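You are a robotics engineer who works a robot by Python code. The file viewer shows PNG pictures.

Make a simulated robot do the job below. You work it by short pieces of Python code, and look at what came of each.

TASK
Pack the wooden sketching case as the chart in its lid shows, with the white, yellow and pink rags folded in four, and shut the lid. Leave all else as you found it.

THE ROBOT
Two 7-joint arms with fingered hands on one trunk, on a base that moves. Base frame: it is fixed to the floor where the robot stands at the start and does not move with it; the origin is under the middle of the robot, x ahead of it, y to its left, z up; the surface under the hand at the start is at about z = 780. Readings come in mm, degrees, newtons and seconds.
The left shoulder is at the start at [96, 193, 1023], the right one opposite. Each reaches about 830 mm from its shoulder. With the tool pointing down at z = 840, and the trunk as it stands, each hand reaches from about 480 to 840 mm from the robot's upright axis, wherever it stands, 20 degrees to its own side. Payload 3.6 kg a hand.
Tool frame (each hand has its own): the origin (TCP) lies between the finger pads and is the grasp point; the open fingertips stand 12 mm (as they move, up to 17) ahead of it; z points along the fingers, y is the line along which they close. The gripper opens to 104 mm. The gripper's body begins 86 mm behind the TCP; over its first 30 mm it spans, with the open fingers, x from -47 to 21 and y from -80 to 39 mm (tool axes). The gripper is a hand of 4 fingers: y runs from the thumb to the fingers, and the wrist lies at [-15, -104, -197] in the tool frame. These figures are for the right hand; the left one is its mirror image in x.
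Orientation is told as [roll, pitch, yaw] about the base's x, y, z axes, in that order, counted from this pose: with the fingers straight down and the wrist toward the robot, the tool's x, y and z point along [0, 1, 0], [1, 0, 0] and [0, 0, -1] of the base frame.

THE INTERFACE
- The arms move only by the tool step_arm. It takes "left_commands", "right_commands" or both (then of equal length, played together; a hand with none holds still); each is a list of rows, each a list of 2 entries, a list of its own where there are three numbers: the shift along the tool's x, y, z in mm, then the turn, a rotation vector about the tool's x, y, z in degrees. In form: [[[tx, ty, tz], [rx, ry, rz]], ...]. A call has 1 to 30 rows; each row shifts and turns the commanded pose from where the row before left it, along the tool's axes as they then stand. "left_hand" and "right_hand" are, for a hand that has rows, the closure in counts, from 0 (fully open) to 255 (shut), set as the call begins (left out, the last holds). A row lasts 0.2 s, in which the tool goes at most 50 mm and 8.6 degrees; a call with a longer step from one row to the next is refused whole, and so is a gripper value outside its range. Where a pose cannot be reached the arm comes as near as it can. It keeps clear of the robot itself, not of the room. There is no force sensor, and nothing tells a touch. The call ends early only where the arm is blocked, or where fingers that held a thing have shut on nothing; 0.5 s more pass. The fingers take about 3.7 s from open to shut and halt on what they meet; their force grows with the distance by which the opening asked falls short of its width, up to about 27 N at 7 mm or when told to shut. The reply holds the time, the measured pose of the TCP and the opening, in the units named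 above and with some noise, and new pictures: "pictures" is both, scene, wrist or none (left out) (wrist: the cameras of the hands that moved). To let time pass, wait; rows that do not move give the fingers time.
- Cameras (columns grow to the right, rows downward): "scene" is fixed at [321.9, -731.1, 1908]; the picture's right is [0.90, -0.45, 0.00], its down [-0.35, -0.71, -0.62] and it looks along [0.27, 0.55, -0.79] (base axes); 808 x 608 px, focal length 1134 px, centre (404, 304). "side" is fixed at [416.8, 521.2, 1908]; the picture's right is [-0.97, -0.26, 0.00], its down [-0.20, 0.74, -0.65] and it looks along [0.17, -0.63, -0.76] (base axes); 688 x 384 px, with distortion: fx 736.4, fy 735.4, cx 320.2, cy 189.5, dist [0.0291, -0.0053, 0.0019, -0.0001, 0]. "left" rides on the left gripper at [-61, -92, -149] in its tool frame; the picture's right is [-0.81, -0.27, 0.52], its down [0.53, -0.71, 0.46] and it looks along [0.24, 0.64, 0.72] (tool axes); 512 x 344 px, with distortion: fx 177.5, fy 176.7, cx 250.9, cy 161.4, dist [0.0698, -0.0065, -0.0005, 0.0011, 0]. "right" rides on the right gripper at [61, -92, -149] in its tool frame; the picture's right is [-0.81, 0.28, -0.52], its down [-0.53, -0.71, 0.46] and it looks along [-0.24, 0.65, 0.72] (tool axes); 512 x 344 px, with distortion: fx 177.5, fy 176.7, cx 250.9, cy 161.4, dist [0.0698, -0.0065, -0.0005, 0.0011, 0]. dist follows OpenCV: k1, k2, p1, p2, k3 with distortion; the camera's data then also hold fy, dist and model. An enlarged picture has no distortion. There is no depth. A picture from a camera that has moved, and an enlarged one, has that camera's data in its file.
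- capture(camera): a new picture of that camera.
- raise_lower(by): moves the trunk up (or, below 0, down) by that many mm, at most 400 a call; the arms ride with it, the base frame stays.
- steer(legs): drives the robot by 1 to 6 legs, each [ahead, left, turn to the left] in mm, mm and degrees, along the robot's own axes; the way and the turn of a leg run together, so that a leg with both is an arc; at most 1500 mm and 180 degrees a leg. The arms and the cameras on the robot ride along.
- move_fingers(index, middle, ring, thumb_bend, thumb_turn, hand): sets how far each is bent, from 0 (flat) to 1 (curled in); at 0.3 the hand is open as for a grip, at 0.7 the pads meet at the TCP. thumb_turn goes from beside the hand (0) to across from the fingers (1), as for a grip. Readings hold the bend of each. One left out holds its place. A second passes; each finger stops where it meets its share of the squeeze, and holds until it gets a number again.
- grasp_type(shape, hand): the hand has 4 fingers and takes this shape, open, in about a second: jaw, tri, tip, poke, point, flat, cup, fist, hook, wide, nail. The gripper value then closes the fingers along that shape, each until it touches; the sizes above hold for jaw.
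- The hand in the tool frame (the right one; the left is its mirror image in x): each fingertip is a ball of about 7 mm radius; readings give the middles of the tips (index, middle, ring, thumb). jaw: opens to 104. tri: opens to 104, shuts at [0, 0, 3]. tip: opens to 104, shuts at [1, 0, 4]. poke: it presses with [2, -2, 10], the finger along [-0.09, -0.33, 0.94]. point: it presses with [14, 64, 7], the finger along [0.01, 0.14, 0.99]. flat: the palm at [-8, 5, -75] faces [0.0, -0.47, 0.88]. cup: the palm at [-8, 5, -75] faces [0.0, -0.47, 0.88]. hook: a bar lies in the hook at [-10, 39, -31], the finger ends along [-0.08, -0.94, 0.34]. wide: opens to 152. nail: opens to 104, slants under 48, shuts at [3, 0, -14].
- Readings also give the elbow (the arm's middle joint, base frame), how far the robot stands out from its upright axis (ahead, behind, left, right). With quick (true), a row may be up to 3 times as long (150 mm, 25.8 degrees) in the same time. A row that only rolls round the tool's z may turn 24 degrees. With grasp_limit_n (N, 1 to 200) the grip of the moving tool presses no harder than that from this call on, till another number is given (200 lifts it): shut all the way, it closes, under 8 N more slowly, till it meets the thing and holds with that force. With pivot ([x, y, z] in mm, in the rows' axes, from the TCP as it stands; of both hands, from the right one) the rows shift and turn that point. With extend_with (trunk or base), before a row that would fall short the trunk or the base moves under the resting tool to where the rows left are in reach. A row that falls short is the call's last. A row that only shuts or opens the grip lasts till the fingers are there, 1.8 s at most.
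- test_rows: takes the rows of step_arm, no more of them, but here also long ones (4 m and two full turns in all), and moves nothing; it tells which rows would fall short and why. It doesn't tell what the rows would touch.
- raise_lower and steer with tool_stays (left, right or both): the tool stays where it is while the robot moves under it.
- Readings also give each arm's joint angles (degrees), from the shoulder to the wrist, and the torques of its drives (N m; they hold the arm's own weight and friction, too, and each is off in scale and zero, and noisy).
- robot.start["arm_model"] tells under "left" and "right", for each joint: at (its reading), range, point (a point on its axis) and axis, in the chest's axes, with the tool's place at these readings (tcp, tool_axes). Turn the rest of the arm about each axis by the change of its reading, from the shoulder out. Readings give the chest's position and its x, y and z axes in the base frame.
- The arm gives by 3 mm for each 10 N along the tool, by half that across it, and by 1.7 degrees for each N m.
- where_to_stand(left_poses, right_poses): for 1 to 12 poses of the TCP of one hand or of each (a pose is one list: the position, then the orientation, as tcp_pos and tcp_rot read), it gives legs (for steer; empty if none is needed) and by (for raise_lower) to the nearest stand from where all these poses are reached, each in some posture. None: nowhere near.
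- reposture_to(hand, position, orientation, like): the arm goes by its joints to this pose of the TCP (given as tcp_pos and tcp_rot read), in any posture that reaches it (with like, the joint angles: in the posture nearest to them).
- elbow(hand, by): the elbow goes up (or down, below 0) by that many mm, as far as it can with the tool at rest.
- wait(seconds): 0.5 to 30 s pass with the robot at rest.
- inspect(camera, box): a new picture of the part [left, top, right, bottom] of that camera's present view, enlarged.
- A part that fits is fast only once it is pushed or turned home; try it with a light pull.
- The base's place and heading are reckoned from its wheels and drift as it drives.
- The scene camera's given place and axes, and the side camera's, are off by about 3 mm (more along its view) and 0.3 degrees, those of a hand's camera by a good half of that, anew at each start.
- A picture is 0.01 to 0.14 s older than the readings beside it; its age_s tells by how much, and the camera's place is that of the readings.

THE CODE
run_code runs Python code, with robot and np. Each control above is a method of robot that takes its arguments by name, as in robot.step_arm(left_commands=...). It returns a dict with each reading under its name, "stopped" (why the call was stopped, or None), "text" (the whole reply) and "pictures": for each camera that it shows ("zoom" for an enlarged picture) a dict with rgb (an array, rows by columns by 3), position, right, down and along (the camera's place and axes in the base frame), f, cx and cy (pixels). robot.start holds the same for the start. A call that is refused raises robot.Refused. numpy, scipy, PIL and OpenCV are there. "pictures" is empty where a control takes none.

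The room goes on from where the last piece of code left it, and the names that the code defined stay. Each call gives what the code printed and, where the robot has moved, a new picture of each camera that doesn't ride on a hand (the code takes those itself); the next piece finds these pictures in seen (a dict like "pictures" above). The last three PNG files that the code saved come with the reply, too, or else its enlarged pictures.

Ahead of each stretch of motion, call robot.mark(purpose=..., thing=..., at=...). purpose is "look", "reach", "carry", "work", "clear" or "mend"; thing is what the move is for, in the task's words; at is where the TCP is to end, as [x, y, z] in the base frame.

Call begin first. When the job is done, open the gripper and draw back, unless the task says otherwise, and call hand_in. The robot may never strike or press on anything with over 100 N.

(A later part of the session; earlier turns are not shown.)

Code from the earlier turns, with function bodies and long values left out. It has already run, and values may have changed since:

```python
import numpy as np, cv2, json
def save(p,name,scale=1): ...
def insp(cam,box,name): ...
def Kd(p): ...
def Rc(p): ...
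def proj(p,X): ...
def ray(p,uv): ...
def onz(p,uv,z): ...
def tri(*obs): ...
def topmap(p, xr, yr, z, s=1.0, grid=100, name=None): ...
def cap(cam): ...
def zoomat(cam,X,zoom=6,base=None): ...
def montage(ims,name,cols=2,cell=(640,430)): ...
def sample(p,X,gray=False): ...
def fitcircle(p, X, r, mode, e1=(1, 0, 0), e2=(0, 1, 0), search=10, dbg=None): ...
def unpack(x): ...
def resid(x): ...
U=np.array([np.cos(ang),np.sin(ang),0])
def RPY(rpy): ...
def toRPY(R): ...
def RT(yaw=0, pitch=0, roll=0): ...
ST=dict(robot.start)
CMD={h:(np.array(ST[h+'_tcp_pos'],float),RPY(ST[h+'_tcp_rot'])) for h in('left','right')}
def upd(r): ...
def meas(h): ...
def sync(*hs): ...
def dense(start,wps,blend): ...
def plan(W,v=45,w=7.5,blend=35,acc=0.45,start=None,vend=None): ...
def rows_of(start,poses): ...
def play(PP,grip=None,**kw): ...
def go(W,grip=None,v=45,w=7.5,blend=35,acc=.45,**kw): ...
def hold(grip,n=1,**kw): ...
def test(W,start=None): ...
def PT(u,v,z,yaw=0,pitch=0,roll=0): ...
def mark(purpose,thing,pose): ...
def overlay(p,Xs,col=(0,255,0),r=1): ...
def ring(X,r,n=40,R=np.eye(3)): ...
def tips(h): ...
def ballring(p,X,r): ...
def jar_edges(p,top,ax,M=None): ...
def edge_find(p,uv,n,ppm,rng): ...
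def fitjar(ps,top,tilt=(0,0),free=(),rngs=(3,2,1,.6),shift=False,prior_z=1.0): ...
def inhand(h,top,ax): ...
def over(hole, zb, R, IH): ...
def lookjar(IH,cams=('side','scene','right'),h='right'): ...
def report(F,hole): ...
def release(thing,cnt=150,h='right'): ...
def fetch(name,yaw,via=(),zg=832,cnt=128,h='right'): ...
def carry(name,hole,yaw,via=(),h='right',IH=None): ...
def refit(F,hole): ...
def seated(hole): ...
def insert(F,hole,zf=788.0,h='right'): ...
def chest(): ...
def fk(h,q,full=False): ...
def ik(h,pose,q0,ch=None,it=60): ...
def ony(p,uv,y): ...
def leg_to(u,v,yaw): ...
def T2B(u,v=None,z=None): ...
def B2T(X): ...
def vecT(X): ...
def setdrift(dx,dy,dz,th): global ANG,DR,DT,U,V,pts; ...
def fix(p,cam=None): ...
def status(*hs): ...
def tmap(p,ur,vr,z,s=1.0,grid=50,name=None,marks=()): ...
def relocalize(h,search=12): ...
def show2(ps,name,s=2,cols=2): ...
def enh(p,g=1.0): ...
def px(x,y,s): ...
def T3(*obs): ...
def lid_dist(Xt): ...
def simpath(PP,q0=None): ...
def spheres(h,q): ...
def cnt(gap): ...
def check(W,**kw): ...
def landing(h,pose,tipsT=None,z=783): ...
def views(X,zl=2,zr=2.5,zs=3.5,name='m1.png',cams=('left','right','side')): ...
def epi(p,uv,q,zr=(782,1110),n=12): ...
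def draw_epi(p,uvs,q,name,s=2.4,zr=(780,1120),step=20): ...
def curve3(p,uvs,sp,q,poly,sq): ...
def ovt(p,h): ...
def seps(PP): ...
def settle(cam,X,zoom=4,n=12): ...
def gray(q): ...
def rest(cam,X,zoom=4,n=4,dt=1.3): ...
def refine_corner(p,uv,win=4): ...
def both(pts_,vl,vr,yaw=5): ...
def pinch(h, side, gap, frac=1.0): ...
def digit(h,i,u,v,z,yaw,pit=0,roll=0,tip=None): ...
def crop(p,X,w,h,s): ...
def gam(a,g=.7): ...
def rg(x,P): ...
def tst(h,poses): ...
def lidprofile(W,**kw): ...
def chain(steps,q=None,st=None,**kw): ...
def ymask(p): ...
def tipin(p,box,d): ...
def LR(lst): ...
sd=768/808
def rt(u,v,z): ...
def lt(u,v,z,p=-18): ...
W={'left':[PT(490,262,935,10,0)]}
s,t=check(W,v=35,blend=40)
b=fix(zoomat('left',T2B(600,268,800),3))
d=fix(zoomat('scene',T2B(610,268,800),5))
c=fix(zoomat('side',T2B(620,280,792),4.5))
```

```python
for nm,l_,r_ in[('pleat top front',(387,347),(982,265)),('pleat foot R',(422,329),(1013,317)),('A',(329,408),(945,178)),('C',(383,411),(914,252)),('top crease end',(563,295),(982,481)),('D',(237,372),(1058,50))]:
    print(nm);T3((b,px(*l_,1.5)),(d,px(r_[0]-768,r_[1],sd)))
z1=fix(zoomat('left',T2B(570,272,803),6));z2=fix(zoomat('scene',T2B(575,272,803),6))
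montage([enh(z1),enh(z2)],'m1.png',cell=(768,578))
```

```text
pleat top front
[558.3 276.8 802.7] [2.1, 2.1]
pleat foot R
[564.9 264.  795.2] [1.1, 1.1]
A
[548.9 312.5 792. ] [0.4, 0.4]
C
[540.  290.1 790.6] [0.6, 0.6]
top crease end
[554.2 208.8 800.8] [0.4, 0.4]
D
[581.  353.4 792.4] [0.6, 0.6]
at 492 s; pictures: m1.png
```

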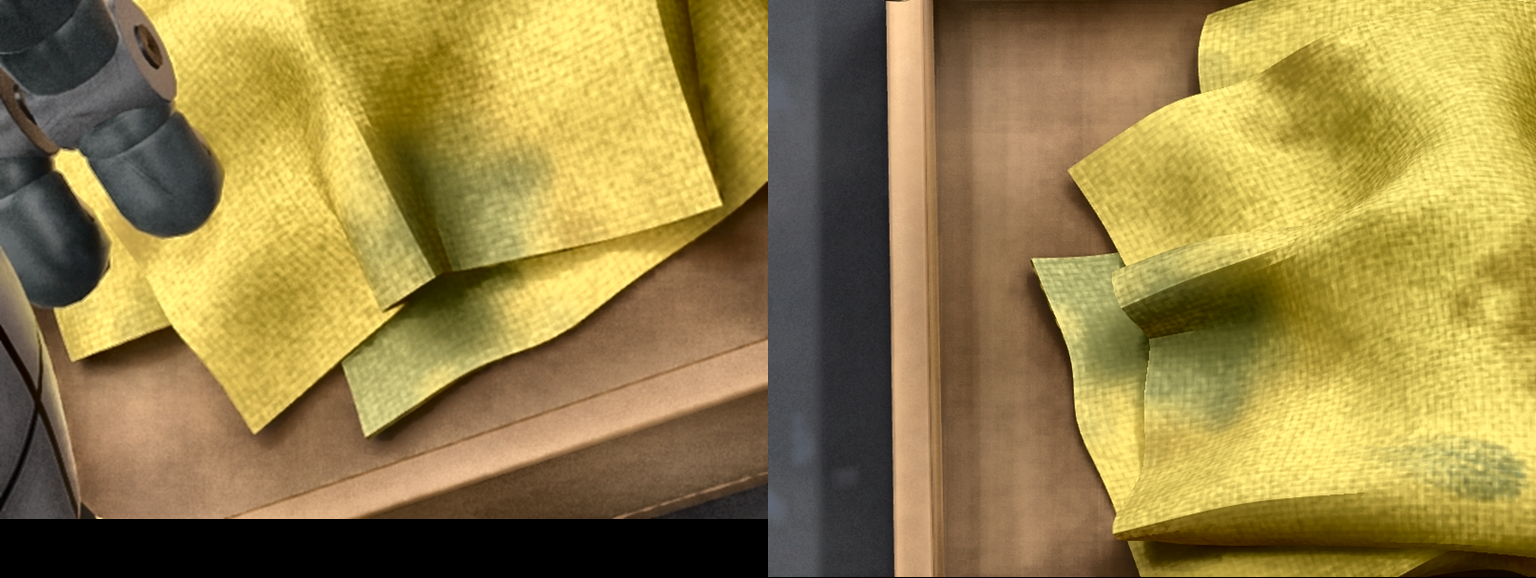

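```python
import inspect
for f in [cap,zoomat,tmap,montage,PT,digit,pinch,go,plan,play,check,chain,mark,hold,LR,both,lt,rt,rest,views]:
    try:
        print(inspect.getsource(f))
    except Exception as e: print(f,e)
status()
ps=cap('scene'); pd=cap('side')
save(ps['rgb'],'a.png'); save(pd['rgb'],'b.png')
```

```text
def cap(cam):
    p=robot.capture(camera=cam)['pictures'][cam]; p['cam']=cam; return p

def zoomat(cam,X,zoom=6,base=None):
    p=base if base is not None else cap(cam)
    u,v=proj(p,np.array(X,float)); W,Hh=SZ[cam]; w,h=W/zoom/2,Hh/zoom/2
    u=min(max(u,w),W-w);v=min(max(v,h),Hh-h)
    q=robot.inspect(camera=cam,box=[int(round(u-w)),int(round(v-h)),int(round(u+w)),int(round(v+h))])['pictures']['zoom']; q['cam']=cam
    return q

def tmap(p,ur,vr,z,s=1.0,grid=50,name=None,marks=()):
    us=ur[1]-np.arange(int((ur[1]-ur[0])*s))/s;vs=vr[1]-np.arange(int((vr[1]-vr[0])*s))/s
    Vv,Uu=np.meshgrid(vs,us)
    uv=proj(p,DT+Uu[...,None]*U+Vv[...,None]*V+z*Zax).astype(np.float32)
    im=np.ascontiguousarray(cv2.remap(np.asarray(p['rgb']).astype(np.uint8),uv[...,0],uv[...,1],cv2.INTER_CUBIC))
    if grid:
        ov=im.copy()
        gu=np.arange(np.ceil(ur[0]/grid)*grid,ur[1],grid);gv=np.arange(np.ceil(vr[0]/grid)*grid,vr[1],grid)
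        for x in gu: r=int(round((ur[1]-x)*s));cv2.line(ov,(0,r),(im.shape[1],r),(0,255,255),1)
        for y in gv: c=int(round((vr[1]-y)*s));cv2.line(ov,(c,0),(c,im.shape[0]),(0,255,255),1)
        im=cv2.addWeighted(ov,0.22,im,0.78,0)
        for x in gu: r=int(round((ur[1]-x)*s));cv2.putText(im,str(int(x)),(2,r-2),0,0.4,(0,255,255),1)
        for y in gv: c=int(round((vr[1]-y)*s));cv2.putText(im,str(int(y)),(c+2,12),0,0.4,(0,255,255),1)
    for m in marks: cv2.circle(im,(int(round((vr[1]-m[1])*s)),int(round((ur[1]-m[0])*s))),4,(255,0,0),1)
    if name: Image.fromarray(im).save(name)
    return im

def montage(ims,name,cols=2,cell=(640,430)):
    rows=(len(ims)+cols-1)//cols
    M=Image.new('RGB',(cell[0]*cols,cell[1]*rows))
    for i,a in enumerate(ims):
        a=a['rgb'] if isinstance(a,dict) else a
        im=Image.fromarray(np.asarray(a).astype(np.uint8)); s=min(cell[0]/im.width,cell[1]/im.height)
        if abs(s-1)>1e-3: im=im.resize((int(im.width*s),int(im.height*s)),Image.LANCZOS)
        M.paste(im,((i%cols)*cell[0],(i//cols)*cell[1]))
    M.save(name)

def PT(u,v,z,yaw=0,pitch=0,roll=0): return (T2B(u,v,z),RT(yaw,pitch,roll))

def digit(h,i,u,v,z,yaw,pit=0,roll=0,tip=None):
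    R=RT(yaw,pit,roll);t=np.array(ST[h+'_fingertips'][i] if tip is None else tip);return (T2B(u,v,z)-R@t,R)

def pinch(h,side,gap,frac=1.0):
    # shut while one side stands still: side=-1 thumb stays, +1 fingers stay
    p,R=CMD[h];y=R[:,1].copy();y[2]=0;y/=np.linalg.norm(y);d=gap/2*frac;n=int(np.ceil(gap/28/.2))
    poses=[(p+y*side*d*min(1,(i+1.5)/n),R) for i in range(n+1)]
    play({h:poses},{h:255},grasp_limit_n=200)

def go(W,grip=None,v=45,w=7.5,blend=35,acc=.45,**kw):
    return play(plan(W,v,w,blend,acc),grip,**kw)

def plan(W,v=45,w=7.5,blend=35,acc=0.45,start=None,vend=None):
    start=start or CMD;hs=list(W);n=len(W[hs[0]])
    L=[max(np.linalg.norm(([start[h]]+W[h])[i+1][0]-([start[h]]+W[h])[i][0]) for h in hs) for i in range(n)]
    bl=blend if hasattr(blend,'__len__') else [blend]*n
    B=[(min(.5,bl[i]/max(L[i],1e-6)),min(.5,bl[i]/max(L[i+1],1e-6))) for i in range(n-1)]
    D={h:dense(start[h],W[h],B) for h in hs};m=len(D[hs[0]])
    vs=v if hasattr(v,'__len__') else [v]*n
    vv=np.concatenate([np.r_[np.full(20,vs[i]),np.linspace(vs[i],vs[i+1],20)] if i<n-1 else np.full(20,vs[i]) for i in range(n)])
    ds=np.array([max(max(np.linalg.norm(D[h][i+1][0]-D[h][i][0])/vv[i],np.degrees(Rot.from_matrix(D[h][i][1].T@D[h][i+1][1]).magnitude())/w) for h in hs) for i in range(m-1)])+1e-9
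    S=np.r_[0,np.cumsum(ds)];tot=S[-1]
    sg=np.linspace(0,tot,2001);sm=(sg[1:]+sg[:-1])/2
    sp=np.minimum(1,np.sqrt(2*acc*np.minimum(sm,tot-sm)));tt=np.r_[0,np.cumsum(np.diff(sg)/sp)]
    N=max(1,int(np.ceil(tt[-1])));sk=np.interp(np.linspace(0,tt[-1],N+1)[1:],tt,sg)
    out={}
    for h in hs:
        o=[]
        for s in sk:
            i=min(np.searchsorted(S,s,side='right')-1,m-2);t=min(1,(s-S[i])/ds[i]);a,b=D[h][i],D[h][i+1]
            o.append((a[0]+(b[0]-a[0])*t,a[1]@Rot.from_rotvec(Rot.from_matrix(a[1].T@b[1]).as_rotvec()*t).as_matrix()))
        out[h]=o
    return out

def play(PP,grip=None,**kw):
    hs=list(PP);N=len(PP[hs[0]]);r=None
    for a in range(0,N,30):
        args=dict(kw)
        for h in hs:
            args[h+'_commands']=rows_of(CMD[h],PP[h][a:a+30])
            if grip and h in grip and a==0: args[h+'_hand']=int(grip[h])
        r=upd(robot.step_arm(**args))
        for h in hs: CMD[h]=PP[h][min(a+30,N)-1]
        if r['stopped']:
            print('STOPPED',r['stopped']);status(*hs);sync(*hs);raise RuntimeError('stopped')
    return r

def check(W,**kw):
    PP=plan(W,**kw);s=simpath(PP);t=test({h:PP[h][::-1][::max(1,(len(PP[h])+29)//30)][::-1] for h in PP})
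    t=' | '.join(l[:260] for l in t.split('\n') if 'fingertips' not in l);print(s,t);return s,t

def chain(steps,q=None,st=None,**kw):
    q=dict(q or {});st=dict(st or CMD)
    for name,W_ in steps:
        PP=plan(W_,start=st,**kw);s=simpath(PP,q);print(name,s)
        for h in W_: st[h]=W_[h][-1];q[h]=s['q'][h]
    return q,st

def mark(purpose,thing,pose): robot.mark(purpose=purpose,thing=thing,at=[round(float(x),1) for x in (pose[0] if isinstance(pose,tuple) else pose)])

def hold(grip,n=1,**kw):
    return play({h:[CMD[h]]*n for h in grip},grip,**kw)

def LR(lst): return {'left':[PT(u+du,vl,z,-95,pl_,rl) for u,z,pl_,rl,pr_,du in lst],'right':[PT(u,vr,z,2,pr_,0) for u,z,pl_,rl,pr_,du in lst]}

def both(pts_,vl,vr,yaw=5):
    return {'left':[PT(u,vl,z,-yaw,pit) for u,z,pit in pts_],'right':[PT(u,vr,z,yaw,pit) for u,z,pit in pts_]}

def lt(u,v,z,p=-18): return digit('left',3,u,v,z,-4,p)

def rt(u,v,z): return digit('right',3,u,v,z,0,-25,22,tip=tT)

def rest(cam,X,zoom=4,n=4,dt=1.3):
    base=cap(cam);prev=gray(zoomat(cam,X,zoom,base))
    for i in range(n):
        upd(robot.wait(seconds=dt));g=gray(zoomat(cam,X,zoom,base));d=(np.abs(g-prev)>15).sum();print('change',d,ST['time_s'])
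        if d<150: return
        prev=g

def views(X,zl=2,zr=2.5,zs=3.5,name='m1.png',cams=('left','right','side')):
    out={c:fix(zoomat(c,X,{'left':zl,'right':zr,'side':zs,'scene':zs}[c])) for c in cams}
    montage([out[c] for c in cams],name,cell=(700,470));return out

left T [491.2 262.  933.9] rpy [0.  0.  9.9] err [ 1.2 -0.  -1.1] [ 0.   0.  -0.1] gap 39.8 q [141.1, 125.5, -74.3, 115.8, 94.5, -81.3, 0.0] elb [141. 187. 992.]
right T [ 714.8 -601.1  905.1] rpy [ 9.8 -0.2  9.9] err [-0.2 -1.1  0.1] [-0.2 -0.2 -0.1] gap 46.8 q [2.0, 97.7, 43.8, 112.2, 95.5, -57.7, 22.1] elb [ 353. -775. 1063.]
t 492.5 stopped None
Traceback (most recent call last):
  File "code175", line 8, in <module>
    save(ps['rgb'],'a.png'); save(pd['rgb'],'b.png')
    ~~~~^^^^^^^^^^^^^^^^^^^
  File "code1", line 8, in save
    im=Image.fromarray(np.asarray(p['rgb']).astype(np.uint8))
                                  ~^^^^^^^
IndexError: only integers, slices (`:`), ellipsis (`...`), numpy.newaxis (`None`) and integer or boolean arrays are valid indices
at 492 s; pictures: none, as the robot has not moved
```

```python
save(ps,'a.png'); save(pd,'b.png')
z1=zoomat('scene',T2B(640,262,800),5); z2=zoomat('side',T2B(640,262,800),4); z3=zoomat('scene',T2B(960,-630,800),4); z4=zoomat('side',T2B(960,-630,800),4)
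montage([z1,z2,z3,z4],'c.png',cell=(768,560))
```

```text
at 492 s; pictures: a.png, b.png, c.png
```

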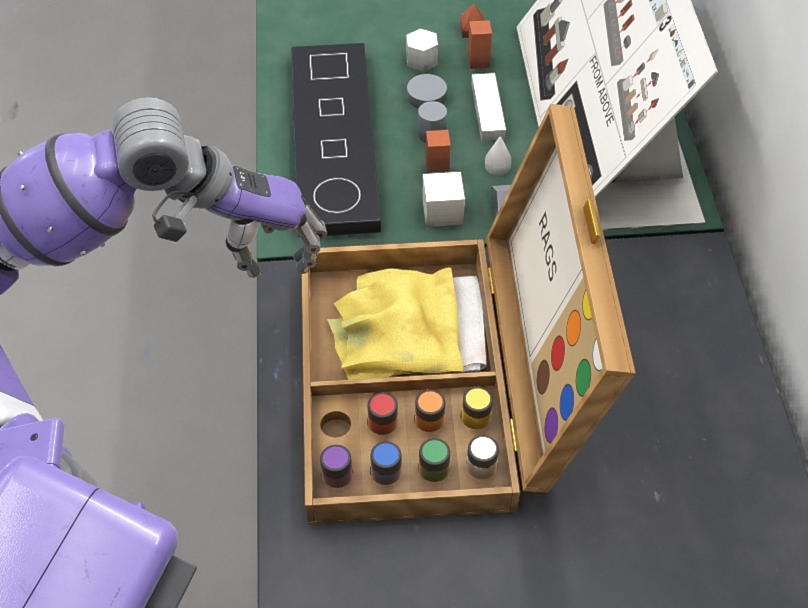

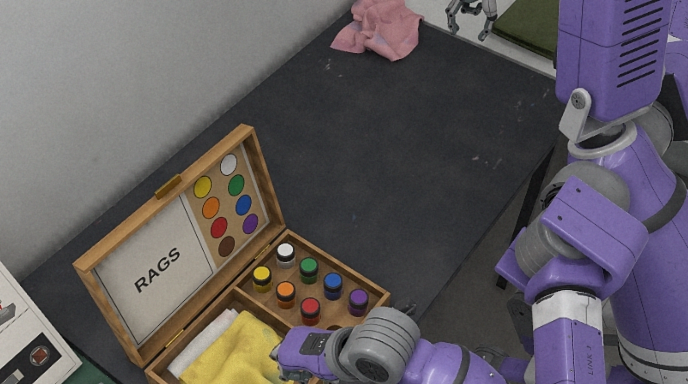

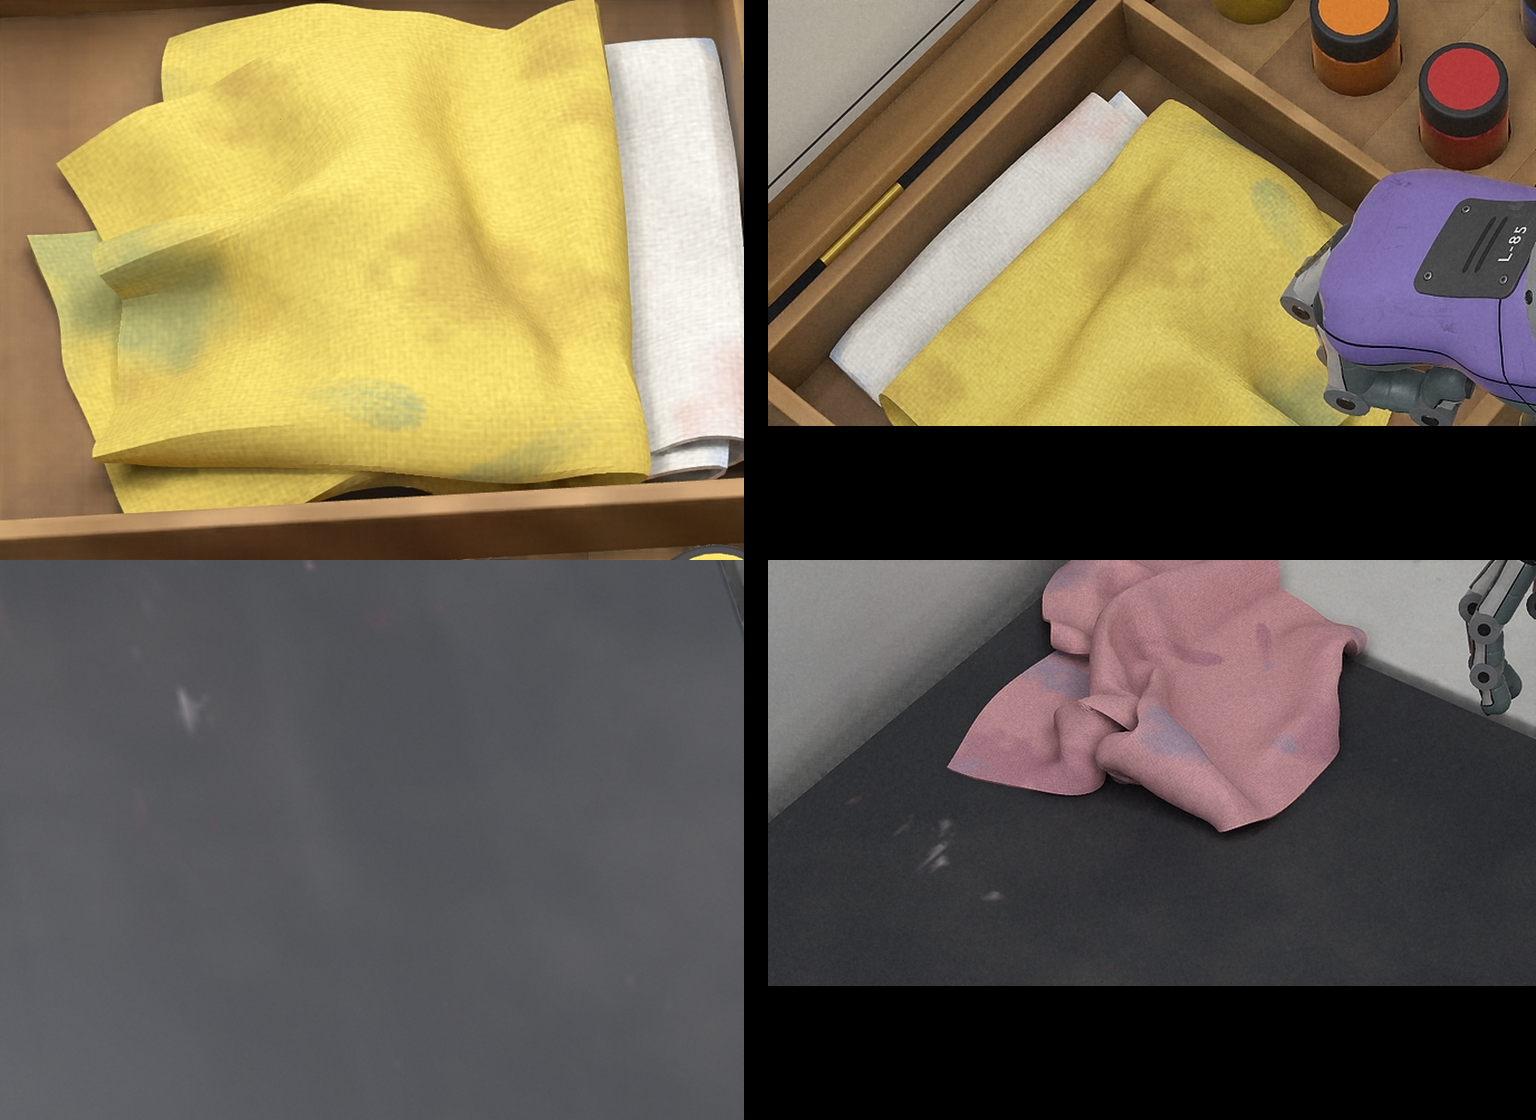

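```python
X=T2B(565,305,795)
sa=fix(zoomat('scene',X,6)); la=fix(zoomat('left',X,3)); la2=fix(zoomat('left',X,6)); da=fix(zoomat('side',X,6))
montage([sa,la,la2,da],'a.png',cell=(768,578))
tmap(fix(zoomat('scene',T2B(620,270,795),4)),(500,750),(160,390),795,3.5,grid=20,name='b.png')
print(sa['rgb'].shape,la['rgb'].shape,da['rgb'].shape)
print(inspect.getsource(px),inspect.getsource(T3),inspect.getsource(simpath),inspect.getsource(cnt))
print(ST['left_fingertips'])
```

```text
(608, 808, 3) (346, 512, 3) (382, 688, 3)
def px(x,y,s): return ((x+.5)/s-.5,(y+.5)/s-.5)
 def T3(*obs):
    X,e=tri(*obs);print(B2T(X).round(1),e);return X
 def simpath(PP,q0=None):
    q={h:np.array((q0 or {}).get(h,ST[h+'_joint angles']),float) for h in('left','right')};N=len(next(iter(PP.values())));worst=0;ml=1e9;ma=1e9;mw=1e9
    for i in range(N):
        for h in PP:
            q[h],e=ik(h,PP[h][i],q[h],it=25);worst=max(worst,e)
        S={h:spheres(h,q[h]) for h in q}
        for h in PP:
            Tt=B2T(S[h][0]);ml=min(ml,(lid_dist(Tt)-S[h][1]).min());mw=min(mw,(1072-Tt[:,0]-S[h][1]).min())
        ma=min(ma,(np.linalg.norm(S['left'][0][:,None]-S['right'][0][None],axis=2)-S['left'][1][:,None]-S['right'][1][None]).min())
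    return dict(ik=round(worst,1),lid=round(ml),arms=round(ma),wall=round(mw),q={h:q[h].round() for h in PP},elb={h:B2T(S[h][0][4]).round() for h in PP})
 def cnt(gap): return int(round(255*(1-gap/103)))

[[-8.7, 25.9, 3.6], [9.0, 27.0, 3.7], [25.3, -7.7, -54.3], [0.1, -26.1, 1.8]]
at 492 s; pictures: a.png, b.png
```

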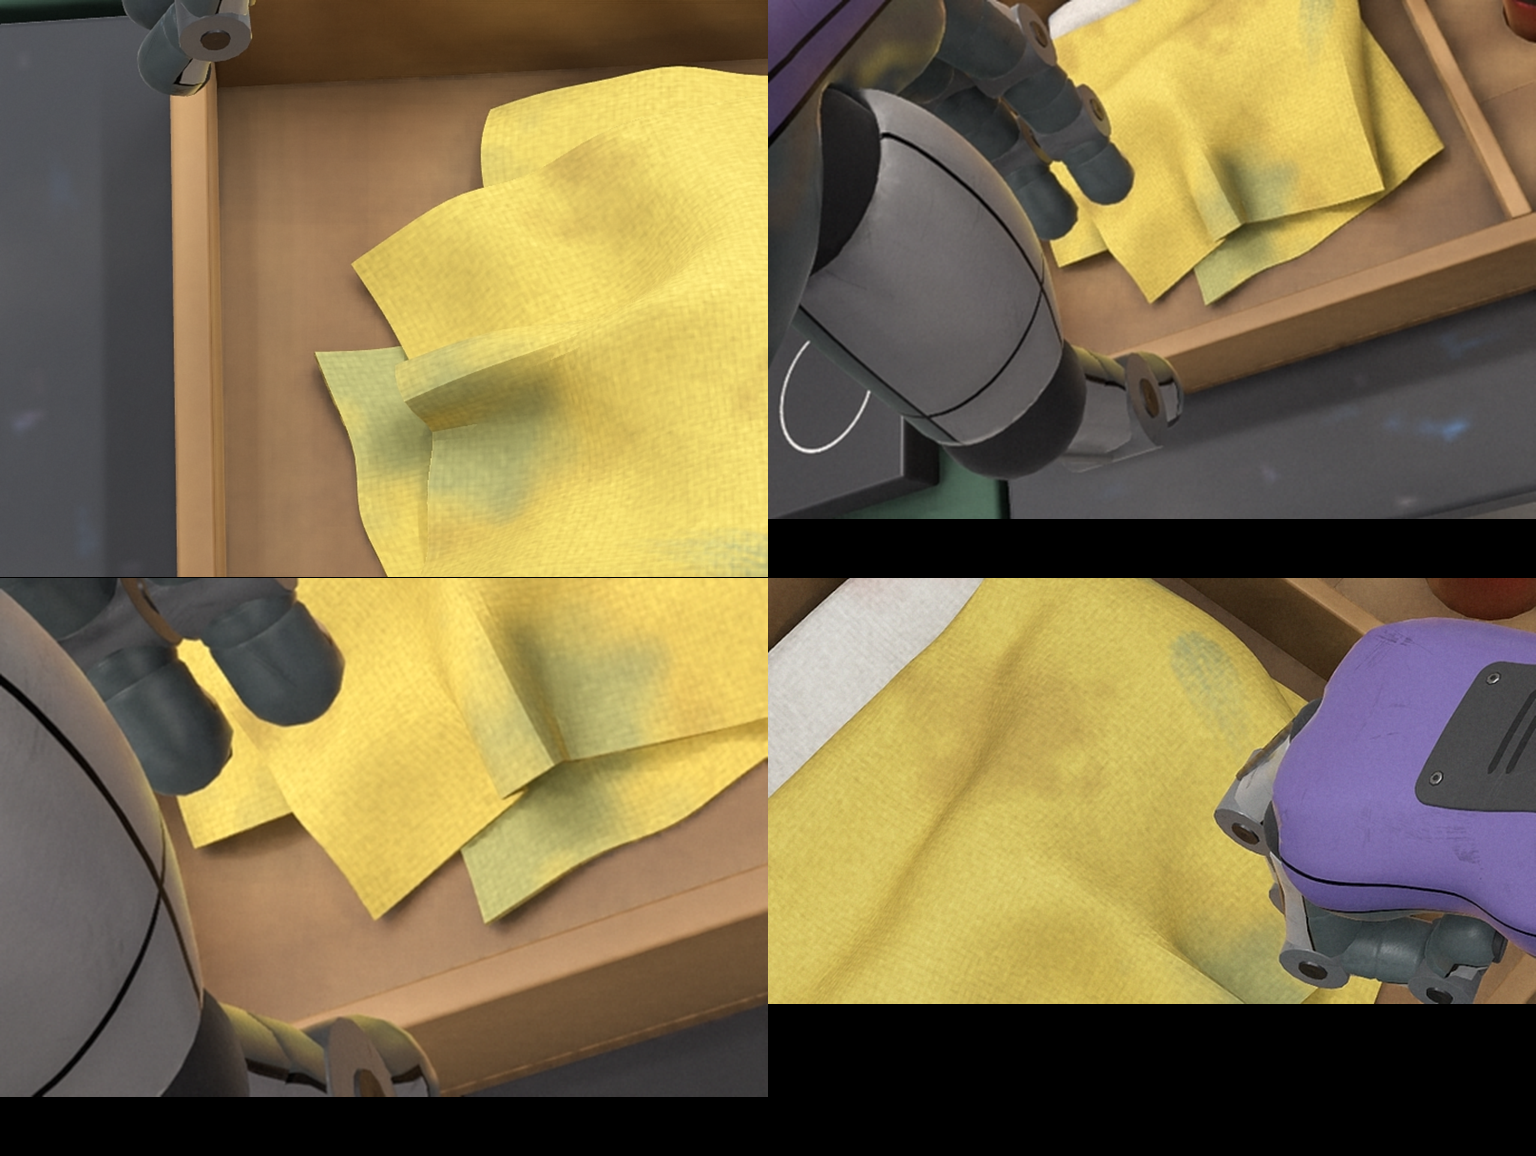

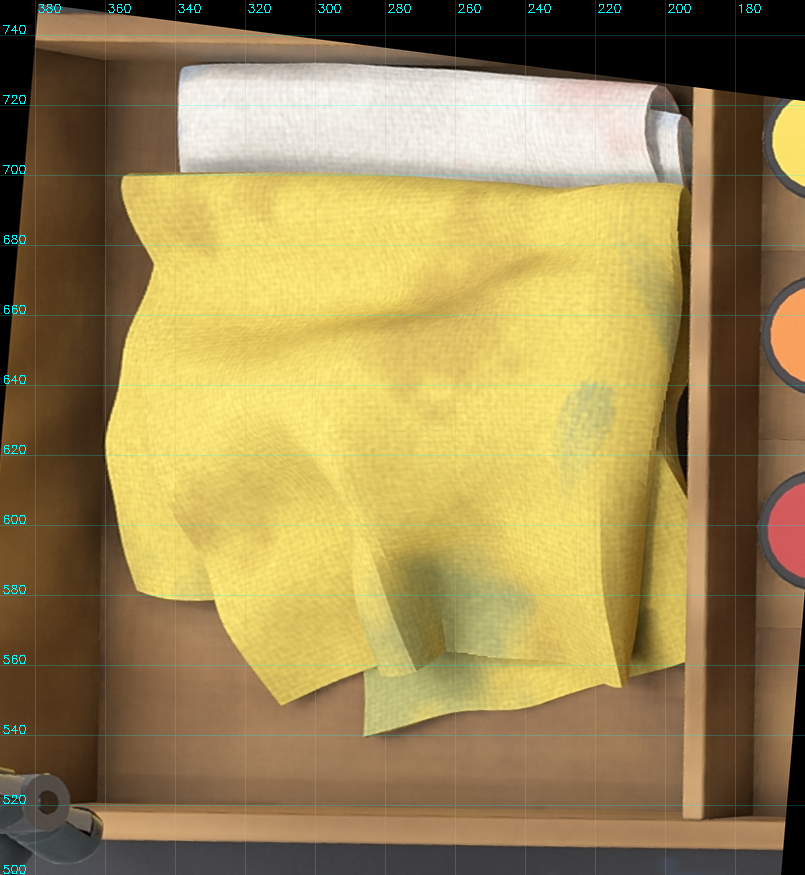

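```python
s_s=768/808; s_l=1.5
A3=T3((sa,px(352,264,s_s)),(la2,px(377,920-578,s_l)))
C3=T3((sa,px(315,352,s_s)),(la2,px(486,923-578,s_l)))
D3=T3((sa,px(490,108,s_s)),(la2,px(196,847-578,s_l)))
P3=T3((sa,px(405,402,s_s)),(la2,px(553,764-578,s_l)))
P4=T3((sa,px(432,431,s_s)),(la2,px(567,760-578,s_l)))
P5=T3((sa,px(397,372,s_s)),(la2,px(506,798-578,s_l)))
for yaw in (-82,-70,-55,20,98):
    for pit in (0,-15):
        print(yaw,pit,end=' ')
        check({'left':[PT(560,297,880,yaw,pit),PT(570,297,797,yaw,pit)]})
```

```text
[549.  312.9 791.4] [0.3, 0.3]
[540.  289.4 791.4] [0.4, 0.4]
[581.7 354.  792. ] [0.3, 0.3]
[559.1 262.5 807.3] [0.7, 0.7]
[564.5 262.3 796.7] [0.8, 0.8]
[558.  274.6 802.8] [1.1, 1.1]
-82 0 {'ik': 0, 'lid': 125, 'arms': 407, 'wall': 454, 'q': {'left': array([ 132.,   87., -103.,   56.,  128.,  -99., -113.])}, 'elb': {'left': array([ 341.,  227., 1022.])}} every row is in reach
-82 -15 {'ik': np.float64(0.9), 'lid': 128, 'arms': 407, 'wall': 456, 'q': {'left': array([ 131.,   73., -131.,   26.,  162., -113., -131.])}, 'elb': {'left': array([ 410.,  209., 1013.])}} every row is in reach
-70 0 {'ik': 0, 'lid': 122, 'arms': 407, 'wall': 451, 'q': {'left': array([ 136.,   92., -105.,   62.,  129.,  -92., -101.])}, 'elb': {'left': array([ 316.,  230., 1019.])}} every row is in reach
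-70 -15 {'ik': 0, 'lid': 129, 'arms': 407, 'wall': 457, 'q': {'left': array([ 135.,   85., -119.,   42.,  153., -101., -116.])}, 'elb': {'left': array([ 351.,  226., 1018.])}} every row is in reach
-55 0 {'ik': 0, 'lid': 120, 'arms': 407, 'wall': 448, 'q': {'left': array([ 140.,   98., -106.,   70.,  126.,  -83.,  -87.])}, 'elb': {'left': array([ 283.,  230., 1013.])}} every row is in reach
-55 -15 {'ik': 0, 'lid': 130, 'arms': 407, 'wall': 459, 'q': {'left': array([ 149.,   97., -121.,   58.,  144.,  -87.,  -99.])}, 'elb': {'left': array([ 291.,  230., 1005.])}} every row is in reach
20 0 {'ik': 0, 'lid': 122, 'arms': 407, 'wall': 455, 'q': {'left': array([ 137.,  117., -101.,  109.,   76.,  -54.,   15.])}, 'elb': {'left': array([185., 208., 998.])}} every row is in reach
20 -15 {'ik': 0, 'lid': 131, 'arms': 406, 'wall': 464, 'q': {'left': array([ 147.,  127., -110.,  116.,   66.,  -41.,   15.])}, 'elb': {'left': array([143., 181., 956.])}} every row is in reach
98 0 {'ik': 0, 'lid': 101, 'arms': 406, 'wall': 407, 'q': {'left': array([121.,  98., -91., 111.,  54., -98., 111.])}, 'elb': {'left': array([ 284.,  230., 1025.])}} every row is in reach
98 -15 {'ik': 0, 'lid': 88, 'arms': 406, 'wall': 402, 'q': {'left': array([ 121.,   94.,  -97.,  117.,   40., -106.,  119.])}, 'elb': {'left': array([ 306.,  230., 1020.])}} every row is in reach
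at 492 s; pictures: scene, side
```

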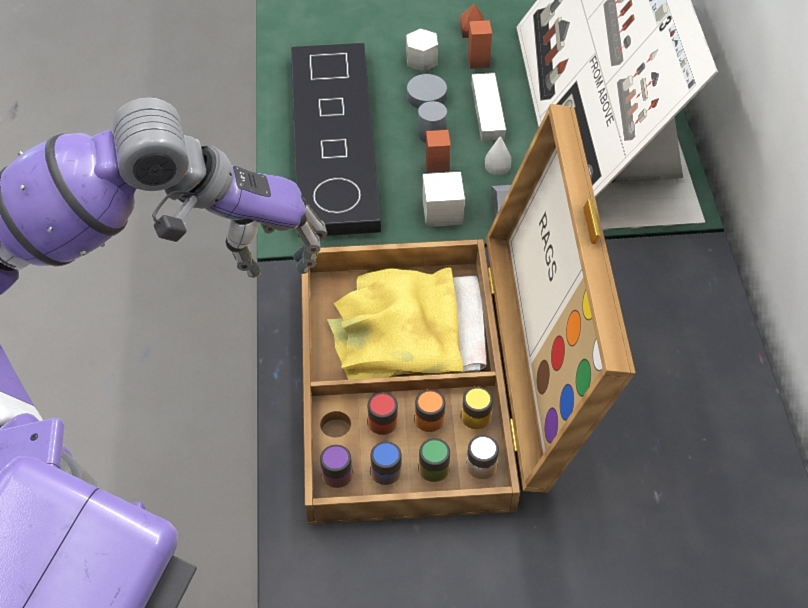

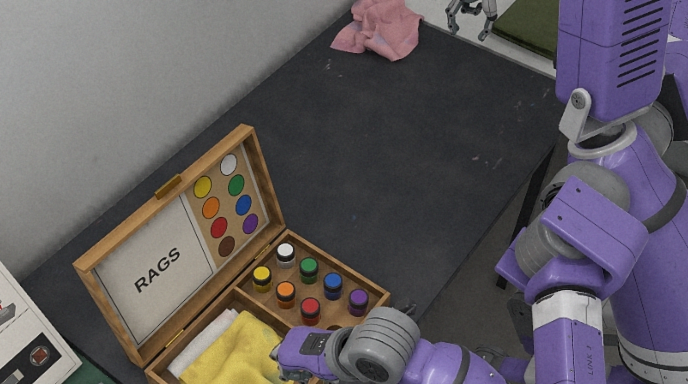

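```python
tipL=np.array([0.1,-21.0,2.2])
PA=digit('left',3,568,319,793,-82,-4,tip=tipL)
print(B2T(PA[0]))
up=(PA[0]+np.array([0,0,26.]),PA[1])
W={'left':[PT(556,292,885,-62,-3),up]}
check(W)
mark('mend','yellow rag',PA)
go(W,{'left':cnt(28)},v=40,w=8.2)
status('left');tips('left')
X=T2B(568,300,795)
sa=fix(zoomat('scene',X,6)); la=fix(zoomat('left',X,2)); la2=fix(zoomat('left',X,4)); da=fix(zoomat('side',X,5))
montage([sa,la,la2,da],'a.png',cell=(768,578))
```

```text
[570.79513083 298.39308109 796.65952686]
{'ik': 0, 'lid': 132, 'arms': 407, 'wall': 454, 'q': {'left': array([ 137.,   85., -105.,   50.,  131., -105., -114.])}, 'elb': {'left': array([ 352.,  226., 1026.])}} every row is in reach
left T [571.8 297.7 820.7] rpy [  0.1  -3.9 -82.3] err [ 1.  -0.7 -1.9] [ 0.1 -0.1 -0.3] gap 28.1 q [132.7, 85.0, -100.1, 49.8, 130.1, -105.5, -113.6] elb [ 354.  226. 1023.]
t 495.7 stopped None
at 496 s; pictures: scene, side, a.png
```

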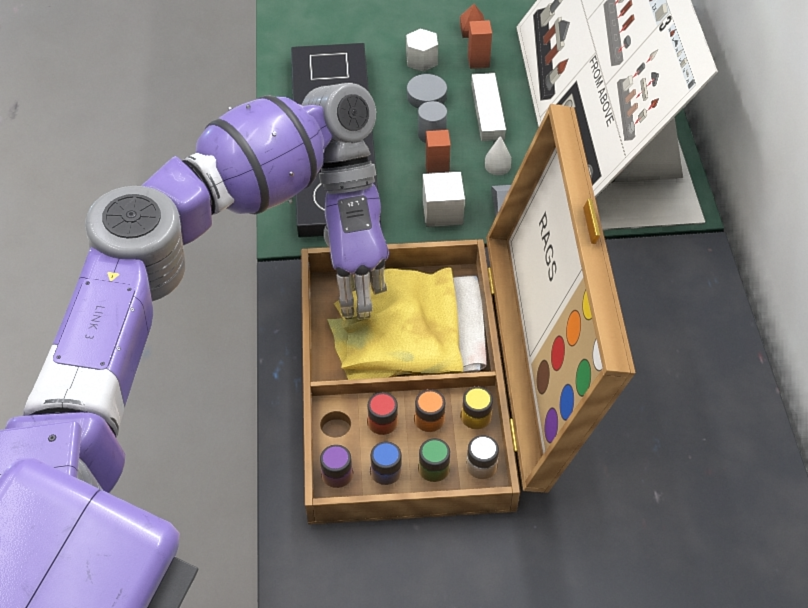

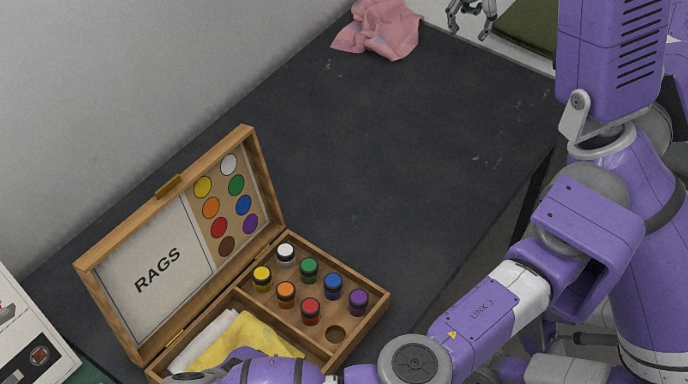

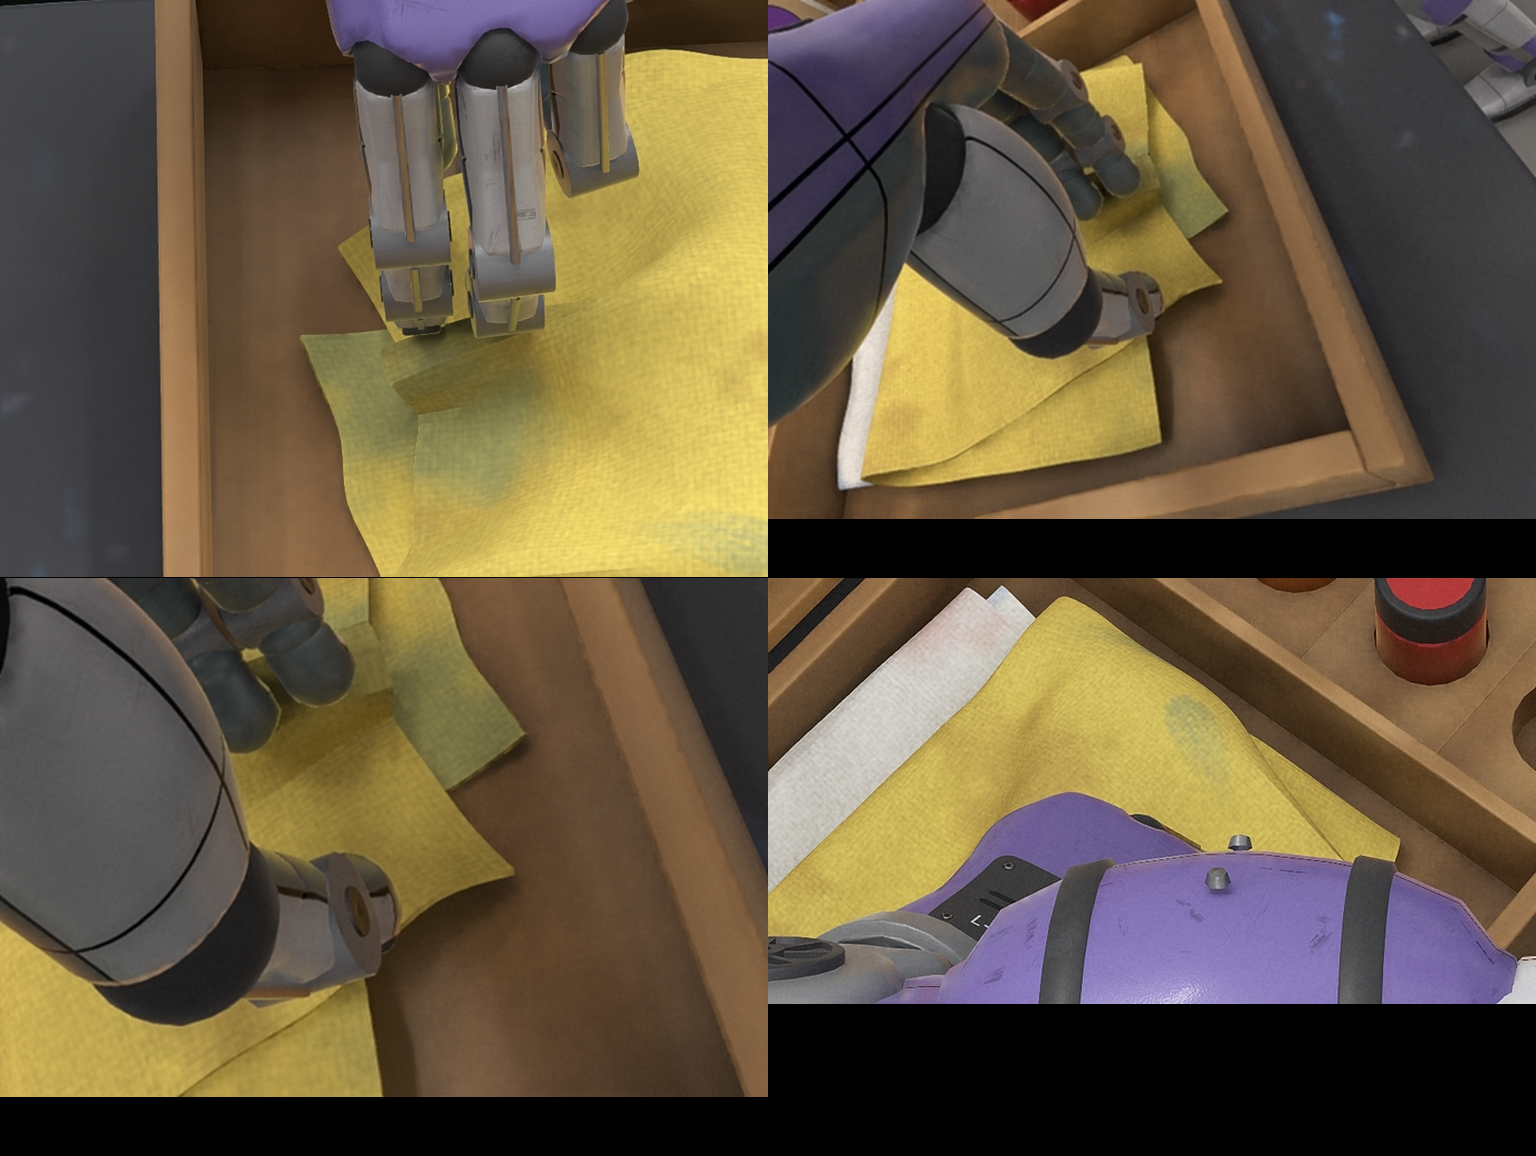

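```python
PA=digit('left',3,566.5,320.5,794,-82,-4)
go({'left':[PA]},v=14)
status('left')
print([B2T(meas('left')[0]+meas('left')[1]@np.array(t)).round(1) for t in ST['left_fingertips']])
pinch('left',+1,28)
status('left')
p,R=CMD['left']
go({'left':[(p+np.array([0,0,30.])+4*U,R)]},v=18)
status('left')
X=T2B(572,290,812)
sa=fix(zoomat('scene',X,5)); la=fix(zoomat('left',X,2)); la2=fix(zoomat('left',X,4)); da=fix(zoomat('side',T2B(640,250,800),4))
montage([sa,la,la2,da],'a.png',cell=(768,578))
```

```text
left T [571.4 299.1 800.1] rpy [  0.3  -4.2 -82.2] err [ 1.4 -0.8  1.5] [-0.3 -0.2 -0.2] gap 28.1 q [128.9, 84.3, -101.2, 48.2, 132.7, -103.1, -116.8] elb [ 357.  225. 1019.]
t 497.0 stopped None
[array([567.2, 276.7, 797.6]), array([582.7, 280.6, 798.9]), array([594.3, 313.9, 856. ]), array([568. , 319.7, 795.4])]
left T [572.9 285.2 801. ] rpy [  0.3  -4.1 -82.2] err [ 0.9 -0.9  2.4] [-0.2 -0.3 -0.2] gap 0.0 q [129.1, 86.6, -100.2, 54.7, 132.3, -100.7, -113.2] elb [ 345.  227. 1019.]
t 498.7 stopped None
left T [577.3 285.8 826.9] rpy [  0.1  -3.9 -82.2] err [ 1.4 -0.3 -1.7] [ 0.1 -0.1 -0.2] gap 0.0 q [131.7, 86.2, -96.9, 54.3, 129.5, -104.4, -109.8] elb [ 347.  226. 1023.]
t 500.3 stopped None
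at 501 s; pictures: scene, side, a.png
```

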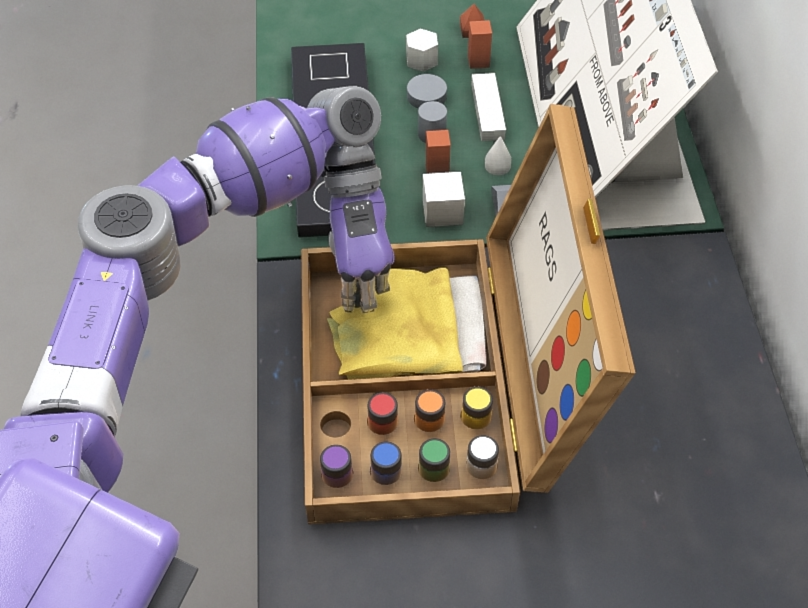

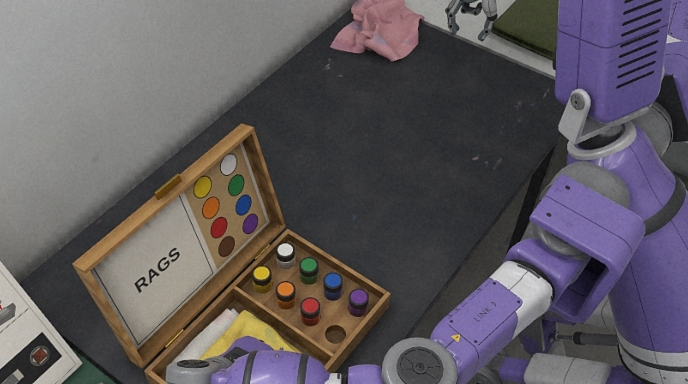

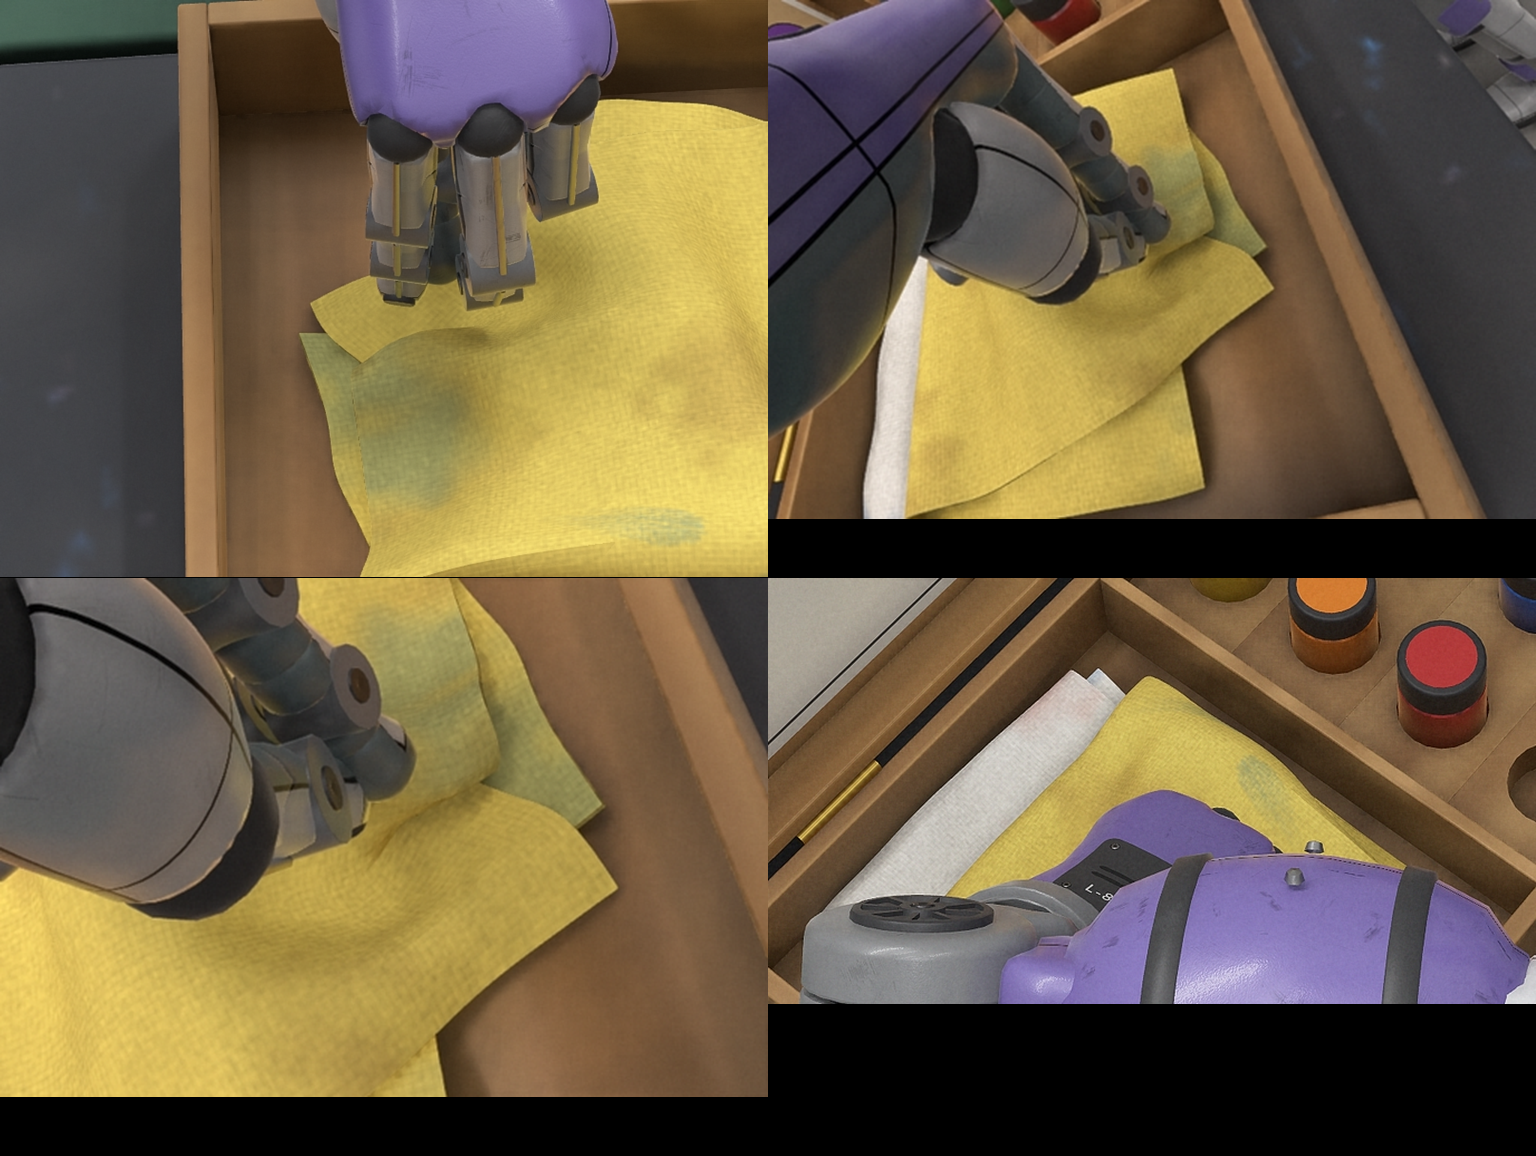

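```python
A3=T3((sa,px(310,303,s_s)),(la2,px(618,888-578,s_l)))
C3=T3((sa,px(299,334,s_s)),(la2,px(605,806-578,s_l)))
K3=T3((sa,px(361,362,s_s)),(la2,px(484,783-578,s_l)))
m1=tmap(la,(520,660),(220,380),792,4.5,grid=10)
m2=tmap(sa,(520,660),(220,380),792,4.5,grid=10)
montage([m1,m2],'a.png',cell=(720,630))
l3=fix(zoomat('left',T2B(560,290,797),6)); s3=fix(zoomat('scene',T2B(560,285,797),6))
montage([enh(l3['rgb']) if False else l3,s3],'b.png',cell=(768,578))
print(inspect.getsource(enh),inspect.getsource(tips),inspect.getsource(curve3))
```

```text
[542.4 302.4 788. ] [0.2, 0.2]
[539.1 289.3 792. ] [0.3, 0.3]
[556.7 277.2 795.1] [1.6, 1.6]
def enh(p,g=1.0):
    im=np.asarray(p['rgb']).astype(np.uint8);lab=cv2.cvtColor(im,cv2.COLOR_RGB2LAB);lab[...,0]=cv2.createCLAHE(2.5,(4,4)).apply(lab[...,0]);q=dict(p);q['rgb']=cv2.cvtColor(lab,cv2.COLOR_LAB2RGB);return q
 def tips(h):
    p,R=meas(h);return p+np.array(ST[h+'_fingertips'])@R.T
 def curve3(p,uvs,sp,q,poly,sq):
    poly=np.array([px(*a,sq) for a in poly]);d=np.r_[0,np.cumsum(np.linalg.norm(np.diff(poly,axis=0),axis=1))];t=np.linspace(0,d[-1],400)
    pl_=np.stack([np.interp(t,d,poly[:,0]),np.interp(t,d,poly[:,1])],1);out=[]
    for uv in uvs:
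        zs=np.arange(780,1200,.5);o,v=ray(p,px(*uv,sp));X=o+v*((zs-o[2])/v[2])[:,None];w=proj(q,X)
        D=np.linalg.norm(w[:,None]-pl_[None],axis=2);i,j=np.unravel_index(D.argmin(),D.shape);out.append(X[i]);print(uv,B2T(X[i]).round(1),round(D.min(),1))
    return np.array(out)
at 501 s; pictures: a.png, b.png
```

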